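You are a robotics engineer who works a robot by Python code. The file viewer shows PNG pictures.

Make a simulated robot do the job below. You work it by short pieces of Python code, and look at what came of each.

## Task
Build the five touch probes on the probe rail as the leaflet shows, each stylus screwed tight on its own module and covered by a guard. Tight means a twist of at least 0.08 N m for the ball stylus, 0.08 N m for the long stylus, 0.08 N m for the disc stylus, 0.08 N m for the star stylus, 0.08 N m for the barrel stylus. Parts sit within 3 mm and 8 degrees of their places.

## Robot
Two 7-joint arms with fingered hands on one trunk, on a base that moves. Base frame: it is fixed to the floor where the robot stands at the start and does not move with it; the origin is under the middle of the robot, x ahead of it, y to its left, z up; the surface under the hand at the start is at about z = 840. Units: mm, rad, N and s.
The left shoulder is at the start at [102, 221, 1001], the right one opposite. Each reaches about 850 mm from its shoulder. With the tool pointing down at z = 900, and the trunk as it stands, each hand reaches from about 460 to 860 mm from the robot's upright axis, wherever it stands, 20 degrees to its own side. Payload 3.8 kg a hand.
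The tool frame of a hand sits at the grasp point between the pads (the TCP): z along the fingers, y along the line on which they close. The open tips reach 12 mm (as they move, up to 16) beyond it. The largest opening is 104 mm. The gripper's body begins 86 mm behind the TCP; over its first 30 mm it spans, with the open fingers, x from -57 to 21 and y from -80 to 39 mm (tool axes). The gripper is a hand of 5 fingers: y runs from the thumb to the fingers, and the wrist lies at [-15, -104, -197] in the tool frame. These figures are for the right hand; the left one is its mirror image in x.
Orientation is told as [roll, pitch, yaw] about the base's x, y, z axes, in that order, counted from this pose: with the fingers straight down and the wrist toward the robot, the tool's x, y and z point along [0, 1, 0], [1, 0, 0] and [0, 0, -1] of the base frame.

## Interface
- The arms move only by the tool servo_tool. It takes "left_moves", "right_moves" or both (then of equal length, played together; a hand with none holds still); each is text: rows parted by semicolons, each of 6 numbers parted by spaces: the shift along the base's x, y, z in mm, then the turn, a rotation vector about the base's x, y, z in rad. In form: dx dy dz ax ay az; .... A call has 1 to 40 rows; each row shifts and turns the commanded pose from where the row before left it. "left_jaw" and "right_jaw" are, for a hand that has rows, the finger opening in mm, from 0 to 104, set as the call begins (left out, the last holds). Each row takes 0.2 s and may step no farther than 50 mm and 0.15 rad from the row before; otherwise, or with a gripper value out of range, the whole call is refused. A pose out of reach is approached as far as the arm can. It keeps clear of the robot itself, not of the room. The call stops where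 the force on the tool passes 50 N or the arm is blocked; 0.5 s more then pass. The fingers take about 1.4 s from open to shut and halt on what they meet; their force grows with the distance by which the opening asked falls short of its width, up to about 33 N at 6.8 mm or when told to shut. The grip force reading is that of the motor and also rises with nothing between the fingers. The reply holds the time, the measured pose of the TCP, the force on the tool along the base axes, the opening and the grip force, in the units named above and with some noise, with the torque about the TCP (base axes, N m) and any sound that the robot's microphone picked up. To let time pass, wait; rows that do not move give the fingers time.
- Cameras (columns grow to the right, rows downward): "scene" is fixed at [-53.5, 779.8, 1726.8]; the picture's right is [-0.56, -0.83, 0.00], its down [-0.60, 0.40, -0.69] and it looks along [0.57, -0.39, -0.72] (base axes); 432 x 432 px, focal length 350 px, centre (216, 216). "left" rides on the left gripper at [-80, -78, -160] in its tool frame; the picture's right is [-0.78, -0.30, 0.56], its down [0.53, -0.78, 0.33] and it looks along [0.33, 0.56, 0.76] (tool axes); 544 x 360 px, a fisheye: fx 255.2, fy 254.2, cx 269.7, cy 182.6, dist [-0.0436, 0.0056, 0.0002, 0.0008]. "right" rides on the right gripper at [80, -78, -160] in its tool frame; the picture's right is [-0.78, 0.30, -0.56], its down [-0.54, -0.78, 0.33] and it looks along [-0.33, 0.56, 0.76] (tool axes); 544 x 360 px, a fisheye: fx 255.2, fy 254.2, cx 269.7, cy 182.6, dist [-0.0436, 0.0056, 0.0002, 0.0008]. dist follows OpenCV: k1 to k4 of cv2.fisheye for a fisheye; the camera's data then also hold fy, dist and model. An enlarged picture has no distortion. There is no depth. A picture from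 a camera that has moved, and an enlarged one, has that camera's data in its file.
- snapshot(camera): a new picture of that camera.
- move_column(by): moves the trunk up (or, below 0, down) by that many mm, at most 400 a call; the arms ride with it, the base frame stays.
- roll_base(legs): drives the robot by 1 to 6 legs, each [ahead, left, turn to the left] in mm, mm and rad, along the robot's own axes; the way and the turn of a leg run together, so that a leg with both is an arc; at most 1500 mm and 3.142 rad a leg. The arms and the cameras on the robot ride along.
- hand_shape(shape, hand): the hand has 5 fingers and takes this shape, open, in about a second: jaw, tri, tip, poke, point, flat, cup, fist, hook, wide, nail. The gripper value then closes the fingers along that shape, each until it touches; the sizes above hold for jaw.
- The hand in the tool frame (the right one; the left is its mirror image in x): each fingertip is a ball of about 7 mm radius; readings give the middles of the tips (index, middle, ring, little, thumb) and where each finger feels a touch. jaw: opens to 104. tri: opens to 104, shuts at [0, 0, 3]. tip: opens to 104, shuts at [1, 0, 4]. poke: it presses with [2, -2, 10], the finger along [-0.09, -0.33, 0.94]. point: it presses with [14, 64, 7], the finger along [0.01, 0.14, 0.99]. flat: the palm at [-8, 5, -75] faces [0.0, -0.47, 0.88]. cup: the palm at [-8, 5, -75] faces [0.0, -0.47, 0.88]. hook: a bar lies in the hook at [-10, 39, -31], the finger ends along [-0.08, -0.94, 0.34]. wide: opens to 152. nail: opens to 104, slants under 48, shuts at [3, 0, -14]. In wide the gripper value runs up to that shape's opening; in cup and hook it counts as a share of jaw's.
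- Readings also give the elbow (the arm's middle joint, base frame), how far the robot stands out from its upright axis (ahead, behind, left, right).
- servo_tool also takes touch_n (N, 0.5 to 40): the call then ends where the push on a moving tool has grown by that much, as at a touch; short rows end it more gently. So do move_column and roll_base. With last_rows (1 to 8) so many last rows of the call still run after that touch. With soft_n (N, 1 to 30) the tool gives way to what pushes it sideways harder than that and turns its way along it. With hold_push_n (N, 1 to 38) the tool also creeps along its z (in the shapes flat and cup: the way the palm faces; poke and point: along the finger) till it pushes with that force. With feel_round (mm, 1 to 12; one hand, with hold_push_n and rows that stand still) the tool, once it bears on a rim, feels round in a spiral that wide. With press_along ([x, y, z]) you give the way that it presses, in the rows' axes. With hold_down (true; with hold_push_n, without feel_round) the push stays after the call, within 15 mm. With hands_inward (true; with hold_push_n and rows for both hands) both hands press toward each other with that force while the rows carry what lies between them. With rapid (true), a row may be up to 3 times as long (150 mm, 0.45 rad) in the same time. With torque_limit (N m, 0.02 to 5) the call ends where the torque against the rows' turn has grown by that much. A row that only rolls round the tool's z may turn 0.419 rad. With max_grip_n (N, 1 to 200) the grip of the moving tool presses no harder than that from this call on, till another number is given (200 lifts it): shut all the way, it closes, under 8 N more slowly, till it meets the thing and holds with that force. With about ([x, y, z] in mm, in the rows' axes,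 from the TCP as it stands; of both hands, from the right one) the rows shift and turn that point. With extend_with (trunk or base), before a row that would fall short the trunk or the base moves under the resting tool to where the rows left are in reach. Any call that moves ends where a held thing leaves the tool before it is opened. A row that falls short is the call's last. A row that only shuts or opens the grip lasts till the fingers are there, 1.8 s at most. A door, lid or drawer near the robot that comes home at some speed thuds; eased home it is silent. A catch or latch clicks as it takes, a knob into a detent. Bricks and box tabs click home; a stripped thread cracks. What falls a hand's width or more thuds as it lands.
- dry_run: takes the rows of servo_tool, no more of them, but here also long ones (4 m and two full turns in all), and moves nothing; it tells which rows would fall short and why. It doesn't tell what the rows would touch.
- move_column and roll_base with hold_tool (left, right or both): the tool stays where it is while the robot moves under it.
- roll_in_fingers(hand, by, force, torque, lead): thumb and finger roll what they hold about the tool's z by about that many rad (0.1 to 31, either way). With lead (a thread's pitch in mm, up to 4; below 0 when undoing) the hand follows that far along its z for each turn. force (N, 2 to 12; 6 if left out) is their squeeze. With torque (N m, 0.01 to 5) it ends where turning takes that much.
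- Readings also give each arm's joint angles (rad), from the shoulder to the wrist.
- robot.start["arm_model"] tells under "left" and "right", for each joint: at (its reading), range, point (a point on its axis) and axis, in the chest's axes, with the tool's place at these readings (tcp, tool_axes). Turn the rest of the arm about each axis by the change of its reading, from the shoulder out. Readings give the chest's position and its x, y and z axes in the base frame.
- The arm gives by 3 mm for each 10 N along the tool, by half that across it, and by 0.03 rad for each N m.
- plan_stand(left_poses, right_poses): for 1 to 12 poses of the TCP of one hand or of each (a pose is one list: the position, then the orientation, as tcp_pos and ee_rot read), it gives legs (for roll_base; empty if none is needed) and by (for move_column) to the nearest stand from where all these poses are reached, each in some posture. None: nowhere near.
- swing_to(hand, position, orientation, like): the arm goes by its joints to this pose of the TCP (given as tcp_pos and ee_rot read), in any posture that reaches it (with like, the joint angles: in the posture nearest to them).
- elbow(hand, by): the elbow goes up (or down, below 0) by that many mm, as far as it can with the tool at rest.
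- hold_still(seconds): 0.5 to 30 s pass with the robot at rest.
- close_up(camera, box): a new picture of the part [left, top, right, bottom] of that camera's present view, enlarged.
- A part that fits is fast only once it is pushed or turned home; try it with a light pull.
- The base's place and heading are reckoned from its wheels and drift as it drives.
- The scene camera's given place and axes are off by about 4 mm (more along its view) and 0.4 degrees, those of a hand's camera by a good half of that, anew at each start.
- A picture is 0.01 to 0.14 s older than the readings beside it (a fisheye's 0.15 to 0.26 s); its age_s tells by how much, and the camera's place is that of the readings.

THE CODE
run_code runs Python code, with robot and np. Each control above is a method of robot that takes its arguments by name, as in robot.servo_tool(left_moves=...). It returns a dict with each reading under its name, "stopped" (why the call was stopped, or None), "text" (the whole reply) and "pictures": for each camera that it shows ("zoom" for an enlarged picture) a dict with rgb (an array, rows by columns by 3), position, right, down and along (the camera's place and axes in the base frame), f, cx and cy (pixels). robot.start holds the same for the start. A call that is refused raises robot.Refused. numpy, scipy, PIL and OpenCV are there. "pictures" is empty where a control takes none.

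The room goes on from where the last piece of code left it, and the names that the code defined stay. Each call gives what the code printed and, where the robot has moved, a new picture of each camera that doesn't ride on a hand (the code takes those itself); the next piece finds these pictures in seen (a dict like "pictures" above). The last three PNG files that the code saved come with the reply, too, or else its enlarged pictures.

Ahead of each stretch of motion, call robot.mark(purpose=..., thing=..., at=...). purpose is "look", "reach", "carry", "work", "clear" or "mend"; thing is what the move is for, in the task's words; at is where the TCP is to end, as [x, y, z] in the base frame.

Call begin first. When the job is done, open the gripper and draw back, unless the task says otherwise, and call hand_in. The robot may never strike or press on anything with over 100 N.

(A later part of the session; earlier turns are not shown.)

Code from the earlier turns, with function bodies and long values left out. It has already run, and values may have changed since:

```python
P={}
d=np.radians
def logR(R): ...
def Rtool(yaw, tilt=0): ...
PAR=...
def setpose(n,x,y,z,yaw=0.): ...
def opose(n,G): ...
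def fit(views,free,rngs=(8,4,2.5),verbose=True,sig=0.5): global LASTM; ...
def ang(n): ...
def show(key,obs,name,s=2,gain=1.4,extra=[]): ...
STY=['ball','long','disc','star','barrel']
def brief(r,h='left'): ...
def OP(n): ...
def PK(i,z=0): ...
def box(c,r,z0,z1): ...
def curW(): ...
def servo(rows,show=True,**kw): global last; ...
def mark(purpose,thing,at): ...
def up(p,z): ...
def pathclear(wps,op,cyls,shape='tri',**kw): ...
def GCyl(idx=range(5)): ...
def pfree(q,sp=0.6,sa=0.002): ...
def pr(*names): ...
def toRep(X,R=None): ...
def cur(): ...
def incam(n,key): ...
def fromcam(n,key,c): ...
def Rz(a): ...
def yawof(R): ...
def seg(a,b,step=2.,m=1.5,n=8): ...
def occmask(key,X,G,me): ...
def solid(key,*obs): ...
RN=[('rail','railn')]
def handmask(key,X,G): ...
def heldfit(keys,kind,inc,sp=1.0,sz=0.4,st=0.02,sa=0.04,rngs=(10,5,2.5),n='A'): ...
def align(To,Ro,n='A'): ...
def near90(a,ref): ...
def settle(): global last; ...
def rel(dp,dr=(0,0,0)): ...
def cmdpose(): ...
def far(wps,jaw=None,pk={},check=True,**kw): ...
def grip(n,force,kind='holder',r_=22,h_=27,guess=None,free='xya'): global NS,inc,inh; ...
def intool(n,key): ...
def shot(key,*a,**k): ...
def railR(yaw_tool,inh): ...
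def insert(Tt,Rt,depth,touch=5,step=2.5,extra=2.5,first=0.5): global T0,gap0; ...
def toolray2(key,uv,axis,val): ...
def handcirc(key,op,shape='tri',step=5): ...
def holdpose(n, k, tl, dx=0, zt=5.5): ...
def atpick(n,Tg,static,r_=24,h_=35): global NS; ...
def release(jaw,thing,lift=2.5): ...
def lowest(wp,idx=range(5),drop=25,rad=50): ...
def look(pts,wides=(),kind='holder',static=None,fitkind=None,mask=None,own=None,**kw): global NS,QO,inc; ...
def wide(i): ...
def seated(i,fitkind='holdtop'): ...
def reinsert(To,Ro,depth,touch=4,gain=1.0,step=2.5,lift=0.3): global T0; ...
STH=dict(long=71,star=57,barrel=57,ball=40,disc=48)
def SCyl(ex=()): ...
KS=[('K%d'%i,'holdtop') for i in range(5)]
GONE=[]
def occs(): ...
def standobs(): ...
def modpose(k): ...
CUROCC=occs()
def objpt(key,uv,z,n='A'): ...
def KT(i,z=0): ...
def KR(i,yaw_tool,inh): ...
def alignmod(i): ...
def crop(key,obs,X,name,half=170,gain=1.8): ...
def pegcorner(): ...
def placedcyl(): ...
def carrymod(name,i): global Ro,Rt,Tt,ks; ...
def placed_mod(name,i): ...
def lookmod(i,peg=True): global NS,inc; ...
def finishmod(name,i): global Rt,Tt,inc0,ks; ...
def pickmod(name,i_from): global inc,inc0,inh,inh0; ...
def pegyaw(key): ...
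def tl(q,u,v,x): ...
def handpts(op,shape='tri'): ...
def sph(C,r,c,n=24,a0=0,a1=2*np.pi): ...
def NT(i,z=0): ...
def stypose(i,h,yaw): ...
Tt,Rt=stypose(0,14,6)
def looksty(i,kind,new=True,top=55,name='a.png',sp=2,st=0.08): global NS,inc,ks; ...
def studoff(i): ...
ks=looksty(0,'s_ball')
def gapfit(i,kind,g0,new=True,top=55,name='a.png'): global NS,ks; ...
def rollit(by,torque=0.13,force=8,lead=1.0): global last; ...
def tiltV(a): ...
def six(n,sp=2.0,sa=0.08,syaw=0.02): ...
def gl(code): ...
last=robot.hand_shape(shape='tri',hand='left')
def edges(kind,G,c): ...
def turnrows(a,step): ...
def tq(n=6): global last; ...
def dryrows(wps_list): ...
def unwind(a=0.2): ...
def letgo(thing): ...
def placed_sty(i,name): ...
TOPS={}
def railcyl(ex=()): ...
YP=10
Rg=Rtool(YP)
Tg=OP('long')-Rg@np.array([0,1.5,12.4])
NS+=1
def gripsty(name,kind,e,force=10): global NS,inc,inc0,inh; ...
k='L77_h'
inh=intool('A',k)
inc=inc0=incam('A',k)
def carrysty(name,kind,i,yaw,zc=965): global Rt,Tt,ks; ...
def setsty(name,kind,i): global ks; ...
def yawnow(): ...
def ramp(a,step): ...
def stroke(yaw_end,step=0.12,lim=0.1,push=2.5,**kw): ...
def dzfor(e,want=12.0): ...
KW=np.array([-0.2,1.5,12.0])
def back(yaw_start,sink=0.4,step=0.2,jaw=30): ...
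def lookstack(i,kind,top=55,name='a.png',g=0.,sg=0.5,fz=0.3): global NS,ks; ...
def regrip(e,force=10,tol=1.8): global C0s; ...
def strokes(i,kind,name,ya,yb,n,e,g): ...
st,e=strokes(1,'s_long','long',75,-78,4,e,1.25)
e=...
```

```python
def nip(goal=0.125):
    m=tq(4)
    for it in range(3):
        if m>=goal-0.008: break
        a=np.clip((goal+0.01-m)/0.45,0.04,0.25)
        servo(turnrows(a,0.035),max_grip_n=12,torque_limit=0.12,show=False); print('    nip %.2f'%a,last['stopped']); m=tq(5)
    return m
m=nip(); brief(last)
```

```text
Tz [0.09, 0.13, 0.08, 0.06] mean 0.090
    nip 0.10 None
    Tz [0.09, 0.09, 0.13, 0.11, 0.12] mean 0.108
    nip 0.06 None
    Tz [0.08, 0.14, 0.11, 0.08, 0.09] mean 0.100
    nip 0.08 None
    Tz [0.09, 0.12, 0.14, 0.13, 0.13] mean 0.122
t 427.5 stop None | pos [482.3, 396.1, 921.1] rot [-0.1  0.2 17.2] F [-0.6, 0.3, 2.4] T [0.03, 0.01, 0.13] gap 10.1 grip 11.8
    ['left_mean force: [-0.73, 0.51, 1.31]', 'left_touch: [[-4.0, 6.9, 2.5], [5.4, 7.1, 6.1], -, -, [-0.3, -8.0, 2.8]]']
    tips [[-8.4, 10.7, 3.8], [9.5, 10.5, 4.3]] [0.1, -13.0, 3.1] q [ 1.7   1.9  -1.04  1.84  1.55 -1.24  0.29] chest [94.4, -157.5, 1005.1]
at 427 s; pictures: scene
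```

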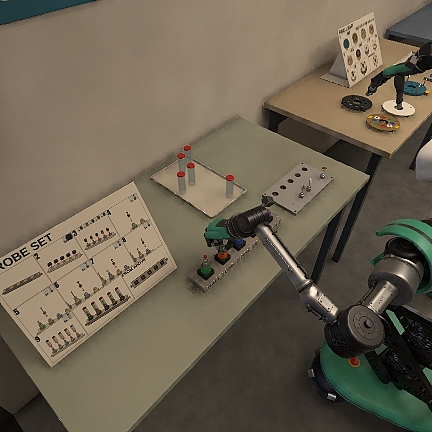

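```python
def reachsty(name,kind,i_from,yaw=YP):
    global NS,Tg,Rg,k
    Rg=Rtool(yaw); Tg=OP(name)-Rg@np.array([0,1.5,12.2]); p0,Rq=curW(); ff=np.array([-1.3,-0.8,0.3])
    zc=TOPS[i_from][1]+26; z2=max(OP(n_)[2]+STH[n_] for n_ in STY if n_ not in GONE)+45
    wp=[(up(p0,zc+12),Rq),(0.7*up(p0,zc+12)+0.3*up(Tg,zc+12),Rq),(up(Tg+ff,z2),Rg),(Tg+ff,Rg)]
    if np.linalg.norm(logR(Rg@Rq.T))>0.6: wp.pop(1); wp[1]=(up(Tg+ff,max(z2,zc-25)),Rg)
    c=pathclear(wp,34,SCyl(GONE+[name])+GCyl()+railcyl([i_from])); print('room',c.min()); assert c.min()>=9
    mark('reach',name+' stylus',Tg); far(wp,pk=dict(v=40,blend=25))
    CUROCC.clear(); oth=[(n_,'kn2') for n_ in STY if n_ not in GONE and n_!=name]
    NS+=1; k='L%d_h'%NS; shot(k,'left',box(OP(name),45,0,STH[name]+4))
    fit({k:[('stand','stand'),(name,'kn2')]+oth},pfree('QL%d'%NS,2,0.001),rngs=(20,14,8,4,2))
    e=Tg-(curW()[0]+opose('QL%d'%NS,PAR)[0]); print('to go',e.round(2)); show(k,[('stand','stand'),(name,kind)]+oth,'b.png'); return e
unwind(0.22); letgo('long stylus'); placed_sty(1,'long'); PAR['M1.tx']=PAR['M1.ty']=0.
e=reachsty('disc','s_disc',1)
```

```text
t 428.6 stop None | pos [483.1, 396.9, 921.6] rot [ 0.  -0.1 29.6] F [-0.4, -1.2, 2.0] T [0.04, 0.01, 0.05] gap 10.3 grip 12.3
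    ['left_touch: [[-4.9, 7.0, 2.3], [6.0, 8.2, 3.8], -, -, [3.0, -7.6, 3.4]]', "left joints allow a turn about the tool's z of: [1.92, -0.873]"]
    tips [[-8.4, 9.9, 3.3], [8.7, 10.6, 3.5]] [2.7, -12.9, 1.2] q [ 1.66  1.9  -1.01  1.9   1.41 -1.3   0.57] chest [94.3, -157.9, 1005.1]
room 12.0
t 434.8 stop None | pos [595.7, -157.1, 867.4] rot [0.1 0.1 9.7] F [-0.6, -0.3, 0.7] T [-0.02, -0.01, 0.01] gap 35.1 grip 0.1
    ["left joints allow a turn about the tool's z of: [2.967, -1.92]"]
    tips [[-8.3, 23.9, 4.7], [9.0, 24.0, 4.6]] [-0.1, -24.9, 3.4] q [ 1.98  0.42 -1.48  1.81  1.03 -1.66  1.5 ] chest [90.8, -158.7, 1014.4]
    21 rows; err [ 1.24 -0.97 -0.62] [ 0.28  0.17 -0.08]
views {'L90_h': (115, 0.18)}
QL90.x=2.89(0.08)  QL90.y=0.90(0.09)  QL90.z=0.36(0.18)  QL90.a=0.028(0.04)  QL90.tx=-0.015(0.05)  QL90.ty=-0.020(0.05)
to go [-2.84  0.86 -0.04]
at 435 s; pictures: scene, b.png
```

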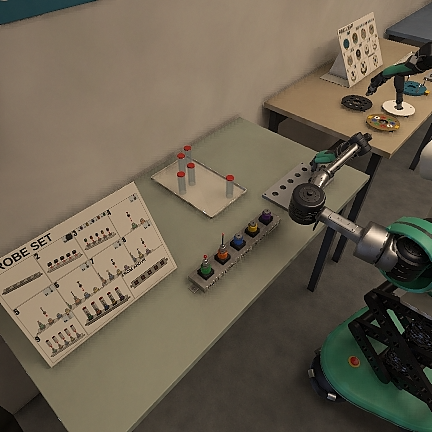

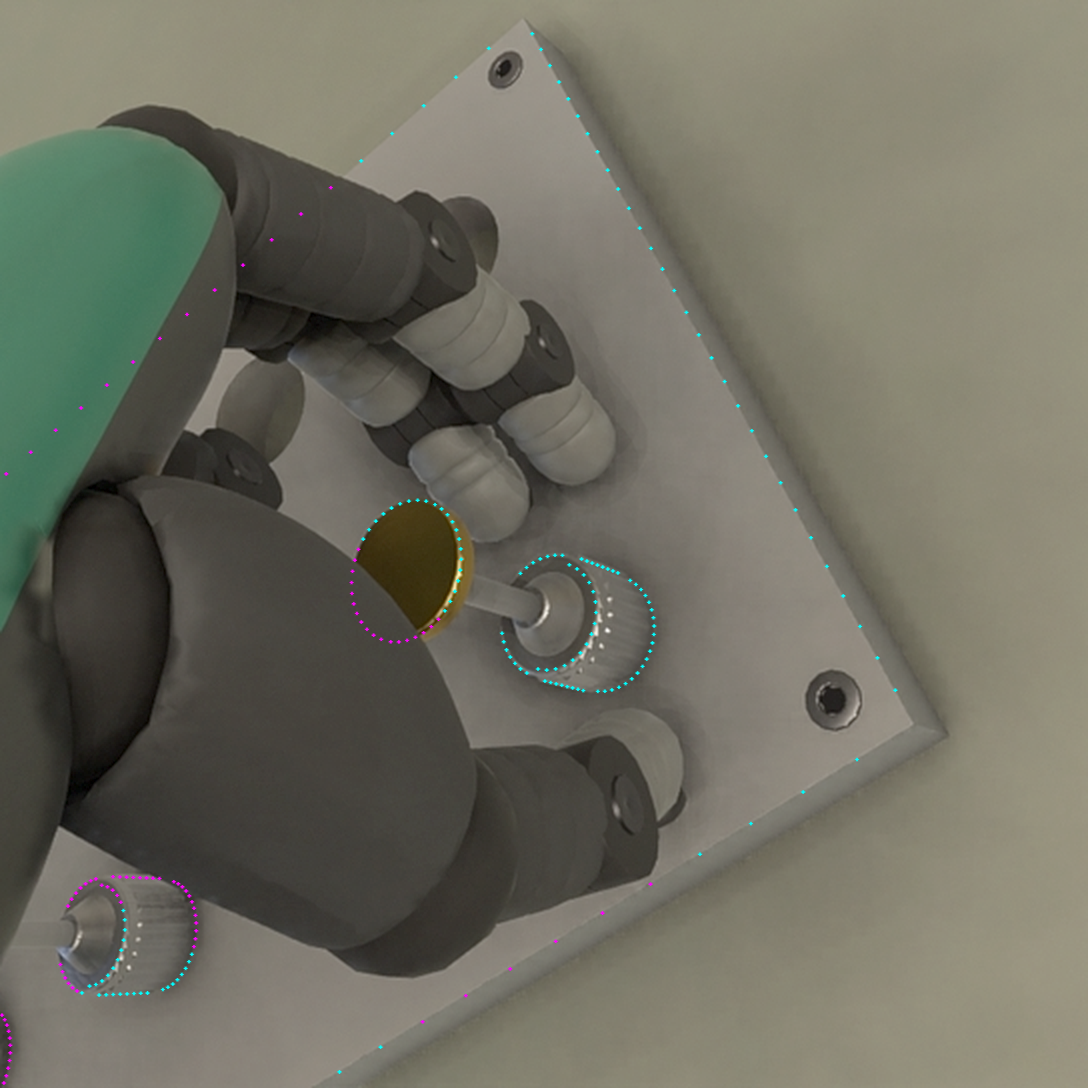

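```python
gripsty('disc','s_disc',e)
assert np.abs(inh[1][:2,2]).max()<0.07
import shutil; shutil.copy('a.png','b.png')
def carrysty(name,kind,i,yaw,zc=965):
    global ks,Tt,Rt
    Tt,Rt=stypose(i,10.5,yaw); p0,Rq=curW()
    wp=[(up(p0,905),Rq),(up(p0,zc),Rq),(up(Tt,zc-5),Rt),(Tt,Rt)]
    c=pathclear(wp,18,SCyl(GONE)+GCyl()+railcyl([i])); print('room',c.min()); assert c.min()>=7
    mark('carry',name+' stylus',NT(i,18))
    r=far(wp,pk=dict(v=40,blend=25))
    ks=looksty(i,kind,top=STH[name]+14)
carrysty('disc','s_disc',2,68)
```

```text
t 438.7 stop None | pos [592.4, -156.1, 866.9] rot [0.2 0.  9.8] F [2.1, 0.6, 0.8] T [0.06, -0.03, 0.0] gap 8.7 grip 9.7
    ['left_mean force: [2.68, 0.4, -0.22]', 'left_touch: [[-6.1, 6.7, 5.1], [4.9, 6.6, 5.0], -, -, [-1.5, -7.8, 3.2]]']
    tips [[-8.9, 10.5, 3.4], [9.0, 9.5, 3.8]] [-0.8, -14.5, 3.4] q [ 1.98  0.43 -1.48  1.83  1.03 -1.66  1.51] chest [90.0, -158.3, 1014.7]
views {'L91_h': (56, 0.29)}
A.x=596.45(0.13)  A.y=-154.38(0.14)  A.z=854.80(0.19)  A.tx=-0.224(0.16)  A.ty=-1.792(0.22)
    in tool [-1.07  1.76 12.09] axis [ 0.015 -0.032 -0.999] moved [-0.34 -0.42 -0.02]
room 18.0
t 442.5 stop None | pos [501.0, 324.7, 932.2] rot [-0.6 -0.1 67.8] F [-0.4, -0.2, 0.1] T [0.01, 0.0, -0.01] gap 8.3 grip 9.8
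    ['left_touch: [[-7.6, 7.3, 3.6], [5.6, 6.5, 3.5], -, -, [-1.8, -9.2, 3.0]]', "left joints allow a turn about the tool's z of: [2.967, -0.175]"]
    tips [[-8.9, 10.0, 4.3], [8.3, 9.7, 4.5]] [-0.8, -14.5, 3.4] q [ 2.12  1.56 -1.41  2.02  1.06 -1.9   1.45] chest [88.9, -158.9, 1015.4]
    17 rows; err [ 1.43  1.13 -1.91] [-0.02 -0.34 -0.05]
views {'L92_h': (38, 0.24)}
A.x=500.16(0.10)  A.y=325.71(0.20)  A.z=918.62(0.27)  A.tx=-1.162(0.16)  A.ty=-1.111(0.14)  A.a=71.703(0.01)
    slip [-0.51 -1.21 -0.  ]
QL92 [ 1.97 -1.27  1.31] [0.06 0.   0.01]
    M [499.99 325.3  880.4 ] knurl-nose [ 2.14 -0.87  9.9 ] tilt [-1.2 -1.1] stud end [ 2.23 -0.97  4.9 ]
at 443 s; pictures: scene, b.png, a.png
```

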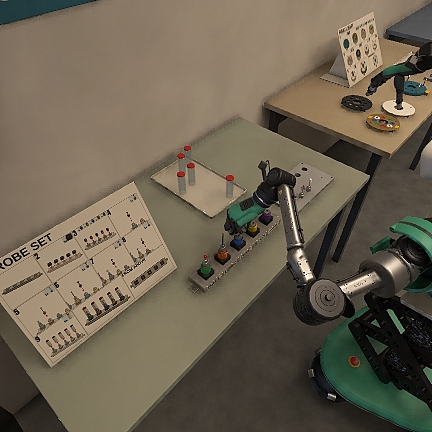

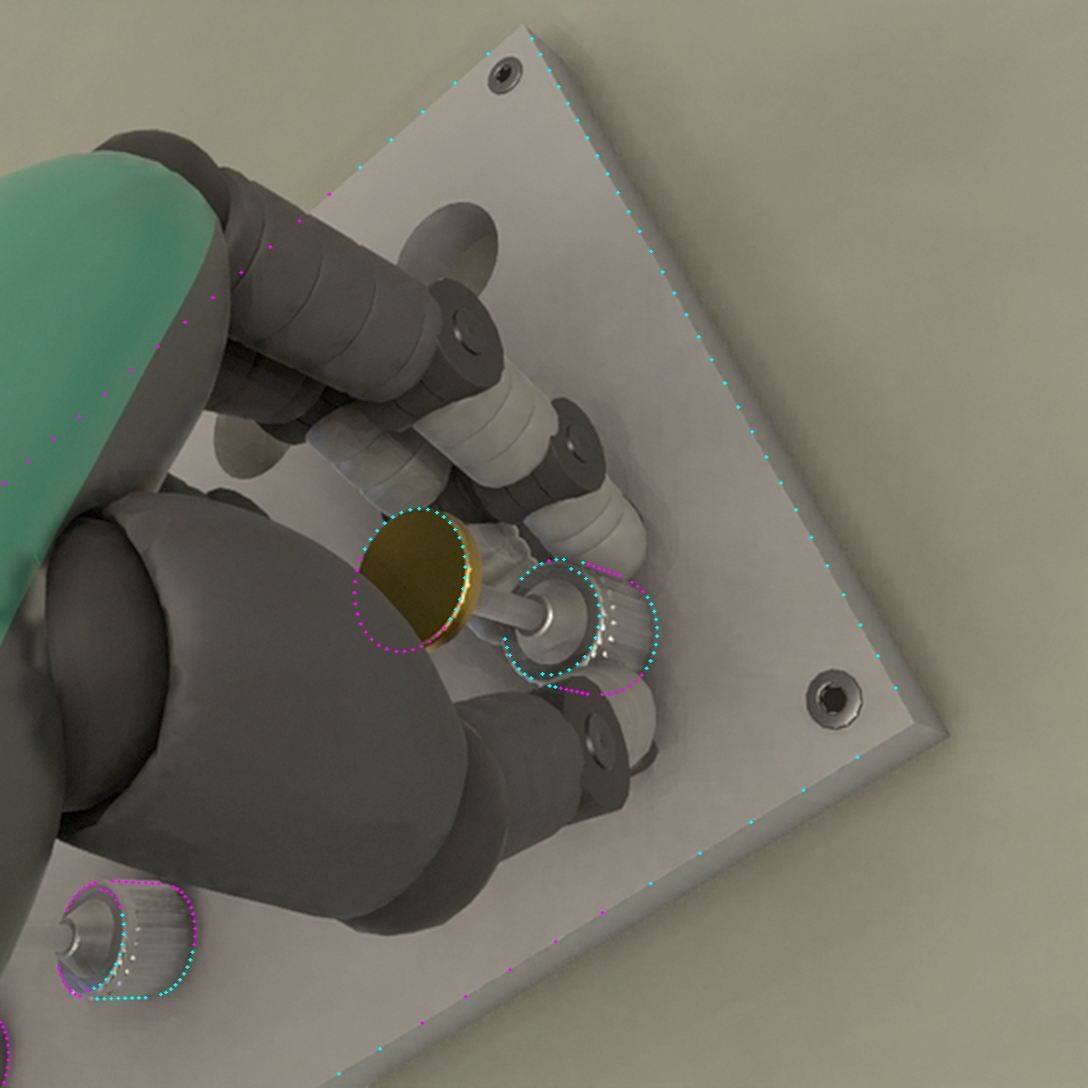

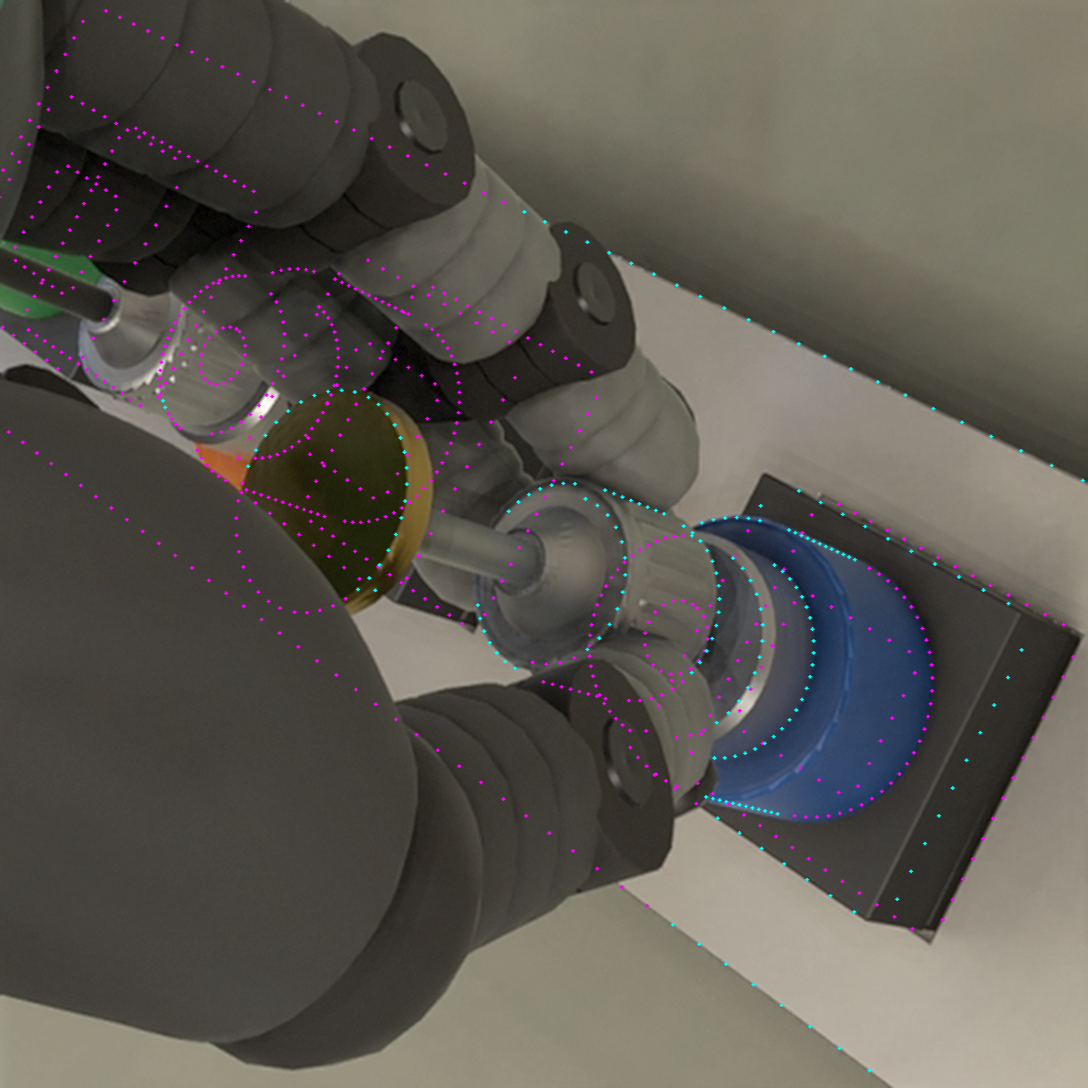

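```python
def looksty(i,kind,new=True,top=55,name='a.png',sp=2,st=0.08):
    global inc,NS,ks
    if new:
        NS+=1; ks=['L%d_h'%NS,'L%d_w0'%NS,'L%d_w1'%NS]
        shot(ks[0],'left',box(NT(i),18,-25,top),pad=2); w_=wide(i); shot(ks[1],'left',w_[0]); shot(ks[2],'left',w_[1])
    heldfit(ks[:1],kind,inc0,sp=sp,sz=0.3,st=st,sa=1e-4,rngs=(24,18,14,10,7,5,3,2))
    inc=incam('A',ks[0])
    for k_ in ks: solid(k_,('A','knurl'))
    for j in range(5): setpose('K%d'%j,*PK(j)[:2],853.541,PAR['rail.a'])
    M='M%d'%i; st_=RN+[o for o in KS if o[0]!='K%d'%i]+[('M%d'%j,'mod2') for j in (i,i+1) if j<5]
    F=pfree('QL%d'%NS,1.5,0.001)
    fit({k_:st_ for k_ in ks},F,rngs=(20,14,8,4),verbose=False)
    F={**pfree('QL%d'%NS,1.5,0.001),M+'.x':(None,0.6),M+'.y':(None,0.6)} if False else {M+'.x':(None,0.6),M+'.y':(None,0.6)}
    fit({ks[0]:[(M,'mod2')]},F,rngs=(10,6,4,2),verbose=False); pr('QL%d'%NS); fromcam('A',ks[0],inc)
    Ta,Ra=opose('A',PAR); print('    M',(OP(M)-PK(i))[:2].round(2),'knurl-nose',(Ta-NT(i)).round(2),'tilt',np.degrees([PAR['A.tx'],PAR['A.ty']]).round(1),'stud end',(Ta-5*Ra[:,2]-NT(i)).round(2))
    show(ks[0],st_+[('A',kind)],name); return ks
ks=looksty(2,'s_disc',new=False)
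setsty('disc','s_disc',2)
```

```text
views {'L92_h': (49, 0.24)}
A.x=502.06(0.09)  A.y=324.39(0.18)  A.z=919.90(0.25)  A.tx=-1.290(0.14)  A.ty=-0.917(0.12)  A.a=71.762(0.01)
    slip [-0.58 -1.26 -0.04]
QL92 [ 1.95 -1.34  1.37] [ 0.03  0.03 -0.01]
    M [ 0.39 -0.36] knurl-nose [ 2.06 -0.97  9.93] tilt [-1.3 -0.9] stud end [ 2.14 -1.08  4.93]
views {'L93_h': (43, 0.22)}
A.x=498.05(0.10)  A.y=326.01(0.20)  A.z=917.37(0.27)  A.tx=-0.939(0.16)  A.ty=-1.188(0.12)  A.a=71.753(0.01)
    slip [-0.34 -1.16 -0.08]
QL93 [ 1.36 -0.73 -0.04] [-0.02  0.03  0.01]
    M [ 0.38 -0.35] knurl-nose [-0.55 -0.03  7.3 ] tilt [-0.9 -1.2] stud end [-0.45 -0.1   2.3 ]
None
t 446.6 stop None | pos [497.1, 323.4, 925.5] rot [-0.6 -0.1 67.8] F [0.5, 0.8, 1.8] T [0.03, 0.01, -0.02] gap 8.4 grip 10.6
    ['left_mean force: [0.55, -0.1, 0.82]', 'left_touch: [[-6.9, 6.6, 3.1], [4.9, 6.3, 3.5], -, -, [-1.1, -9.4, 3.0]]']
    tips [[-8.9, 10.0, 4.3], [8.3, 9.7, 4.5]] [-1.2, -14.1, 3.2] q [ 2.1   1.58 -1.42  2.04  1.05 -1.88  1.46] chest [88.8, -159.1, 1015.4]
views {'L94_h': (38, 0.24)}
A.x=498.10(0.10)  A.y=325.02(0.21)  A.z=911.93(0.27)  A.tx=-1.208(0.17)  A.ty=-1.378(0.12)  A.a=71.631(0.01)
    slip [-0.2  -1.16 -0.05]
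QL94 [ 0.09 -0.13  0.22] [ 0.05 -0.04  0.1 ]
    M [-0.75 -0.37] knurl-nose [-0.69 -0.42  2.1 ] tilt [-1.2 -1.3] stud end [-0.57 -0.52 -2.89]
at 447 s; pictures: scene, a.png
```

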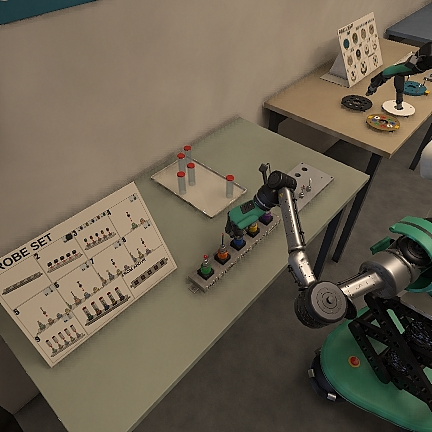

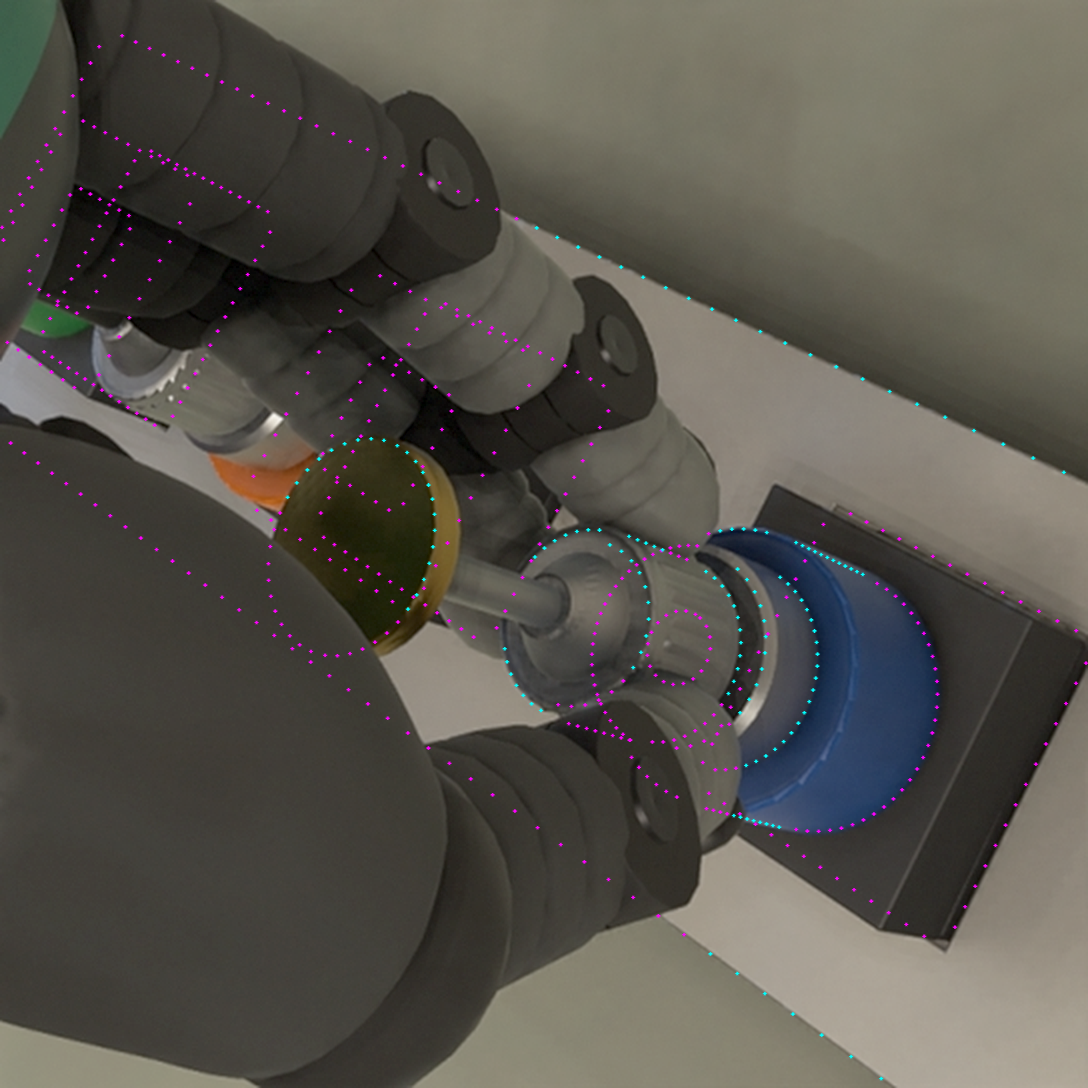

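```python
def firststroke(i,kind,name,ya,yb):
    global C0s
    C0s=cmdpose()[0]; st=stroke(yb,lim=0.07)
    if st is not None: return st,None
    back(ya,sink=0.2); return None,lookstack(i,kind,top=STH[name]+14,g=2.4,sg=0.7)
st,e=firststroke(2,'s_disc','disc',72,-95)
if st is None: st,e=strokes(2,'s_disc','disc',72,-95,2,e,PAR['gap'])
```

```text
t 452.1 stop None | pos [497.3, 325.4, 924.3] rot [ -0.3  -0.1 -95.2] F [0.9, -1.1, 1.6] T [-0.04, -0.01, 0.05] gap 8.5 grip 10.0
    ['left_touch: [[-6.2, 6.2, 3.6], [5.4, 6.5, 6.2], -, -, [-0.2, -9.2, 2.3]]', "left joints allow a turn about the tool's z of: [0.0, -2.967]"]
    tips [[-9.7, 10.1, 4.6], [8.3, 9.7, 4.5]] [-0.1, -13.9, 2.2] q [ 2.02  1.34 -1.35  1.16  2.15 -2.   -1.59] chest [88.8, -159.1, 1015.4]
    turned 163 deg elbow [219.4, 342.2, 1020.8]
    back by [-0.3 -1.2  0.3]
    Q [ 0.8 -0.1  1.2] holder [-0.5  0.3] yaw -0.2 module [-0.7  0.7] z 880.6 tilt [-0.3 -0.5] gap 2.41 knurl in tool [ 0.6  1.3 11.4]
t 465.1 stop None | pos [498.6, 326.0, 924.2] rot [ -0.5   0.  -94.9] F [-2.2, -0.9, 2.9] T [-0.03, 0.01, 0.03] gap 10.4 grip 10.1
    ['left_touch: [[-4.2, 6.1, 3.5], [6.6, 7.9, 3.8], -, -, [0.6, -8.0, 2.6]]', "left joints allow a turn about the tool's z of: [0.0, -2.967]"]
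    tips [[-7.5, 9.3, 3.8], [9.0, 11.2, 4.1]] [0.2, -13.0, 2.4] q [ 1.85  1.32 -1.13  1.16  2.09 -2.03 -1.57] chest [90.0, -158.1, 1014.4]
    turned 166 deg elbow [229.1, 339.0, 1009.3]
    back by [-1.4 -0.6  2.2]
    Q [ 1.4 -0.4 -0.1] holder [0.1 0.2] yaw -0.4 module [0.4 0.6] z 880.6 tilt [ 0.  -0.5] gap 2.07 knurl in tool [-1.8  0.6 11.7]
t 478.4 stop None | pos [498.1, 326.5, 922.9] rot [ -0.2  -0.3 -94.7] F [-0.3, 0.4, 2.2] T [-0.01, 0.04, 0.02] gap 8.6 grip 10.2
    ['left_touch: [[-5.3, 7.4, 4.7], [5.1, 8.5, 2.9], -, -, [-0.4, -7.5, 2.8]]', "left joints allow a turn about the tool's z of: [0.0, -2.967]"]
    tips [[-9.1, 10.6, 3.9], [8.7, 12.6, 3.1]] [0.0, -12.0, 2.6] q [ 1.86  1.32 -1.13  1.16  2.09 -2.03 -1.56] chest [90.8, -159.4, 1012.5]
    turned 166 deg elbow [227.1, 339.2, 1009.7]
    back by [-0.8 -1.4  2.7]
    Q [ 1.7 -0.6  0. ] holder [ 0.  -0.1] yaw -1.5 module [0.3 0. ] z 880.5 tilt [-0.2 -0.6] gap 1.73 knurl in tool [-0.6  0.8 13.1]
at 483 s; pictures: scene, a.png
```

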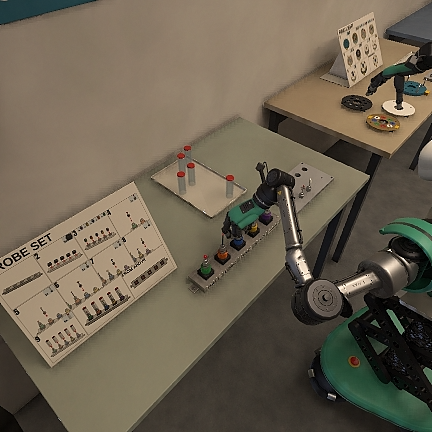

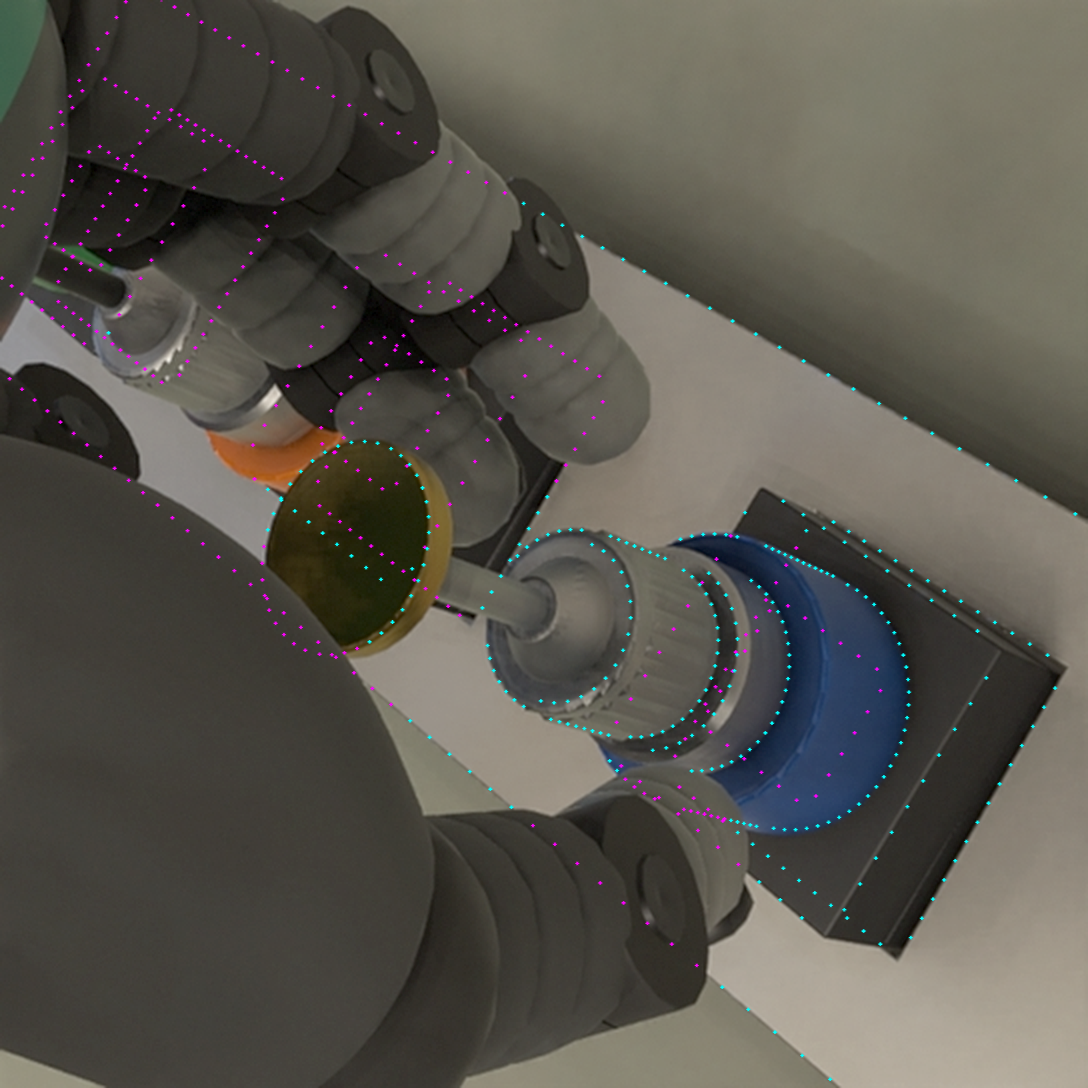

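```python
st,e=strokes(2,'s_disc','disc',72,-95,5,e,PAR['gap'])
if st is not None:
    settle(); e=lookstack(2,'s_disc',top=62,g=0.4,sg=0.7); print(last['left_ft_torque'],yawnow())
```

```text
t 490.2 stop None | pos [499.2, 324.9, 923.4] rot [ -0.1  -0.2 -95.1] F [0.9, -1.2, 1.6] T [-0.01, -0.01, -0.02] gap 9.3 grip 9.3
    ['left_touch: [[-5.8, 6.7, 4.6], [4.1, 6.5, 5.6], -, -, [-0.2, -7.8, 3.4]]', "left joints allow a turn about the tool's z of: [0.0, -2.967]"]
    tips [[-9.4, 11.1, 3.9], [9.3, 9.9, 4.2]] [0.0, -13.7, 3.1] q [ 1.91  1.33 -1.19  1.15  2.11 -2.03 -1.57] chest [91.5, -159.0, 1010.7]
    turned 167 deg elbow [226.8, 339.6, 1014.3]
    back by [-0.3 -2.2  0.7]
    Q [1.  0.3 1.2] holder [-0.1  0.1] yaw -1.1 module [0.  0.2] z 880.5 tilt [-0.3 -0.6] gap 1.32 knurl in tool [-0.2  1.6 11.5]
t 502.6 stop None | pos [499.6, 325.1, 922.5] rot [ -0.2  -0.4 -95.5] F [-0.6, 0.0, 2.3] T [-0.03, -0.02, 0.03] gap 11.1 grip 9.8
    ['left_touch: [[-4.7, 8.1, 4.3], [5.8, 7.3, 4.4], -, -, [0.1, -8.0, 2.8]]', "left joints allow a turn about the tool's z of: [0.0, -2.967]"]
    tips [[-9.0, 10.1, 3.5], [8.5, 11.9, 4.4]] [-0.1, -12.8, 3.2] q [ 1.9   1.33 -1.17  1.15  2.1  -2.03 -1.58] chest [91.1, -159.5, 1011.0]
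    turned 167 deg elbow [229.5, 339.6, 1005.9]
    back by [-0.7 -0.9  3.5]
    Q [-0.2 -0.5  1.5] holder [ 0.2 -0.2] yaw -0.9 module [ 0.6 -0.3] z 880.5 tilt [-0.2 -0.5] gap 1.05 knurl in tool [-0.5  0.1 12.9]
t 514.2 stop None | pos [499.8, 326.1, 924.1] rot [ -0.3  -0.4 -95.3] F [-0.8, -0.9, 2.9] T [0.04, 0.0, -0.02] gap 8.2 grip 10.1
    ['left_touch: [[-6.5, 6.2, 3.8], [6.0, 8.2, 4.7], -, -, [2.8, -7.9, 3.2]]', "left joints allow a turn about the tool's z of: [0.0, -2.967]"]
    tips [[-9.0, 10.4, 3.4], [8.3, 12.1, 4.1]] [2.9, -12.9, 3.4] q [ 1.95  1.32 -1.23  1.14  2.12 -2.03 -1.58] chest [93.0, -158.9, 1008.8]
    turned 168 deg elbow [226.7, 335.8, 1011.3]
    back by [-0.8 -2.6  1.3]
    Q [0.8 0.3 1.3] holder [0.1 0.1] yaw -1.0 module [0.5 0.3] z 880.6 tilt [-0.2 -0.6] gap 0.65 knurl in tool [-0.9  2.8 11.8]
t 525.1 stop stopped in row 16 (left hand): the torque grew by the amount asked; the commanded pose is now the measured one | pos [498.2, 324.6, 922.3] rot [ -0.1  -0.3 -24.6] F [1.4, 1.8, 1.2] T [0.06, -0.05, 0.03] gap 9.2 grip 9.8
    ['left_touch: [[-5.4, 8.5, 4.5], [4.6, 7.6, 7.3], -, -, [-1.0, -8.0, 3.1]]', "left joints allow a turn about the tool's z of: [1.222, -1.745]", 'stopped in row 16 (left hand): the torque grew by the amount asked; the commanded pose is now the measured one']
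    tips [[-8.2, 13.2, 4.0], [8.4, 8.7, 4.3]] [-0.6, -13.0, 2.4] q [ 1.84  1.78 -1.17  1.76  1.92 -1.3  -0.42] chest [92.7, -158.8, 1010.2]
    turned 97 deg elbow [101.2, 354.3, 1012.4]
    Q [ 1.3  2.4 -0.2] holder [-0.2  0.2] yaw -1.4 module [ 0.2 -0. ] z 880.3 tilt [0.4 0. ] gap 0.27 knurl in tool [-1.8  1.9 10.7]
[0.02, -0.06, 0.07] -24.428758599101982
at 526 s; pictures: scene, a.png
```

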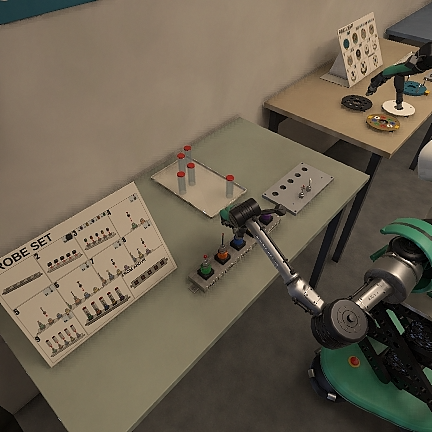

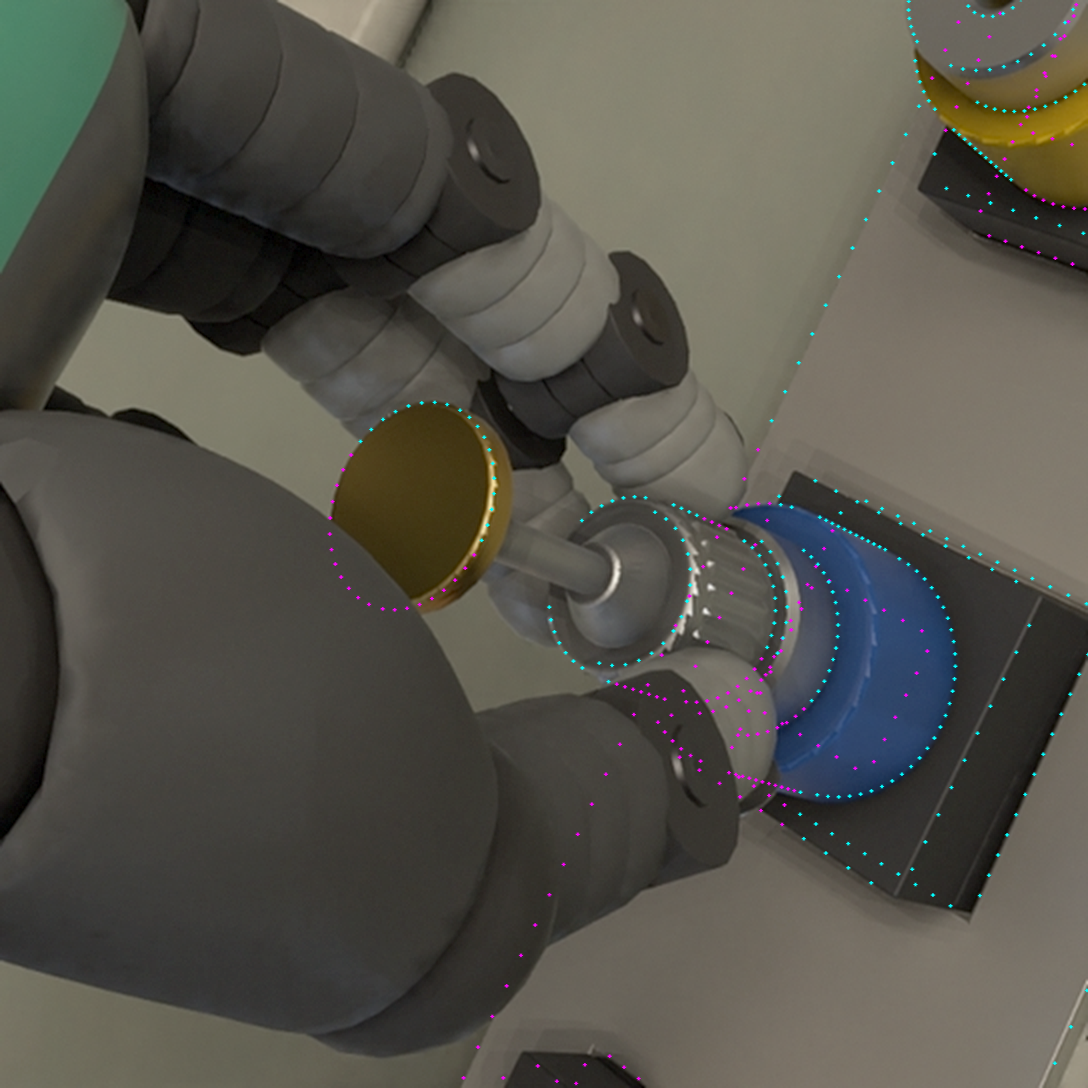

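```python
def tighten(amax=0.5):
    m=tq(3); y0=yawnow()
    rows=turnrows(amax,0.04); rows[0]=rows[0]+[0,0,0.4,0,0,0]
    servo(rows,max_grip_n=15,torque_limit=float(np.clip(0.145-m,0.04,0.12))); print('    turned %.0f'%(y0-yawnow()))
    return tq(6)
m=tighten()
```

```text
Tz [0.06, 0.04, 0.07] mean 0.057
t 530.2 stop None | pos [499.1, 326.4, 922.9] rot [ -0.1  -0.5 -53.2] F [0.8, 1.3, 2.2] T [0.0, 0.01, 0.1] gap 7.6 grip 14.9
    ['left_touch: [[-8.3, 10.0, 4.8], [4.3, 4.2, 3.1], -, -, [-0.2, -6.0, 3.4]]', "left joints allow a turn about the tool's z of: [0.698, -2.269]"]
    tips [[-8.5, 13.9, 4.2], [8.8, 5.5, 3.5]] [1.3, -11.1, 2.4] q [ 1.83  1.62 -1.15  1.51  2.1  -1.55 -0.95] chest [92.7, -158.8, 1010.2]
    turned 29
    Tz [0.04, 0.05, 0.06, 0.07, 0.03, 0.08] mean 0.055
at 533 s; pictures: scene
```

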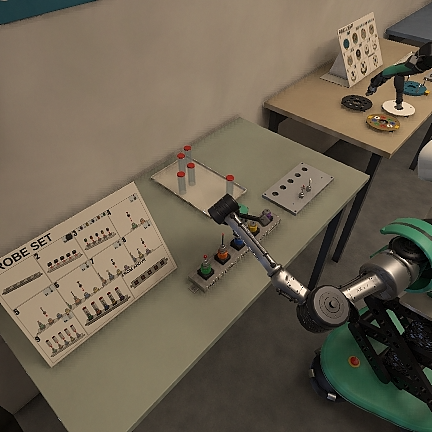

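```python
e=lookstack(2,'s_disc',top=62,g=0.3,sg=0.7); shot('S%d'%NS,'scene',box(NT(2),25,-10,60),name='b.png',minhalf=10,pad=2); brief(last)
```

```text
Q [ 1.5  1.5 -0.6] holder [-0.8 -0.2] yaw -1.8 module [-0.6 -0.7] z 880.5 tilt [ 2.4 -1.6] gap 0.58 knurl in tool [-4.1  3.  11.4]
t 533.2 stop None | pos [499.4, 326.7, 922.9] rot [ -0.1  -0.5 -53.2] F [1.1, 1.0, 1.6] T [0.0, -0.02, 0.08] gap 7.0 grip 15.2
    ['left_mean force: [0.96, 1.27, 1.94]', 'left_touch: [[-7.3, 10.2, 4.2], [3.8, 4.2, 5.8], -, -, [-1.4, -6.0, 2.9]]']
    tips [[-8.5, 14.8, 3.7], [8.4, 6.5, 3.9]] [0.3, -10.2, 3.2] q [ 1.83  1.62 -1.15  1.51  2.1  -1.55 -0.95] chest [92.9, -158.7, 1010.2]
at 533 s; pictures: a.png, b.png
```

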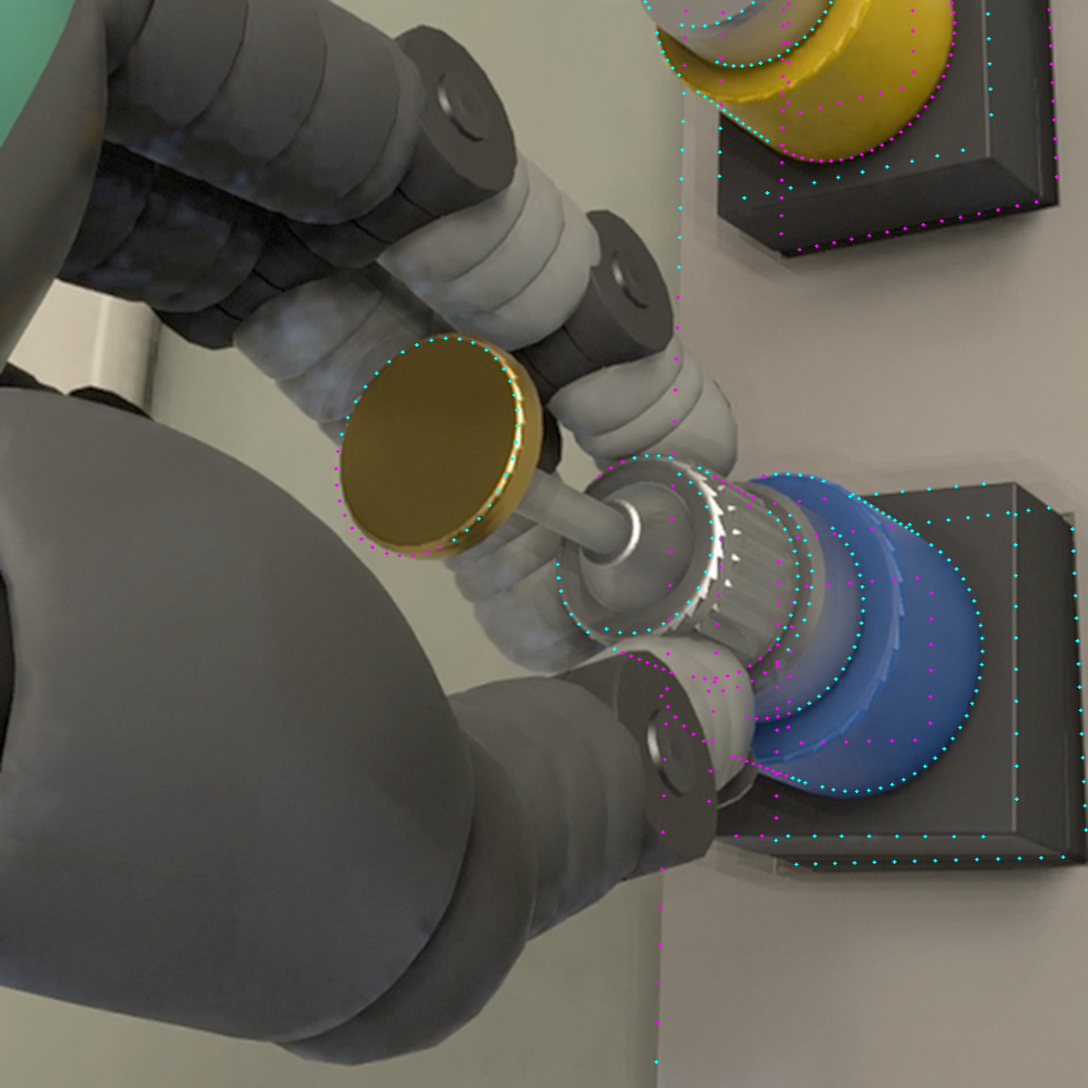

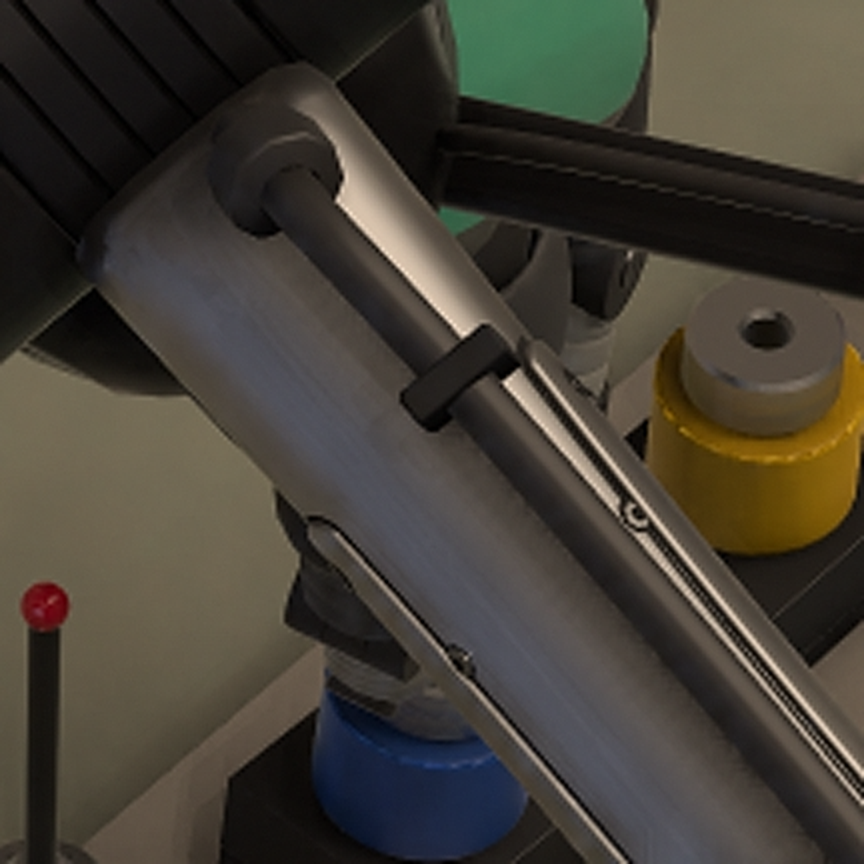

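```python
mark('work','disc stylus',NT(2,12))
PAR['M2.tx']=PAR['M2.ty']=0.
C0s=toRep(NT(2,0.3)-Rtool(15)@np.array([0.7,1.3,12.4])-opose('QL%d'%NS,PAR)[0])+(cmdpose()[0]-cur()[0])*0.5
back(15,sink=0,step=0.16)
e=lookstack(2,'s_disc',top=62,g=0.3,sg=0.7)
```

```text
back by [-0.8 -4.1  1.1]
    Q [1.5 0.4 0.2] holder [0.1 0.6] yaw 0.1 module [-0.2  0.1] z 880.5 tilt [-0.7  0. ] gap 0.37 knurl in tool [ 2.6  3.8 14.1]
at 537 s; pictures: scene, a.png
```

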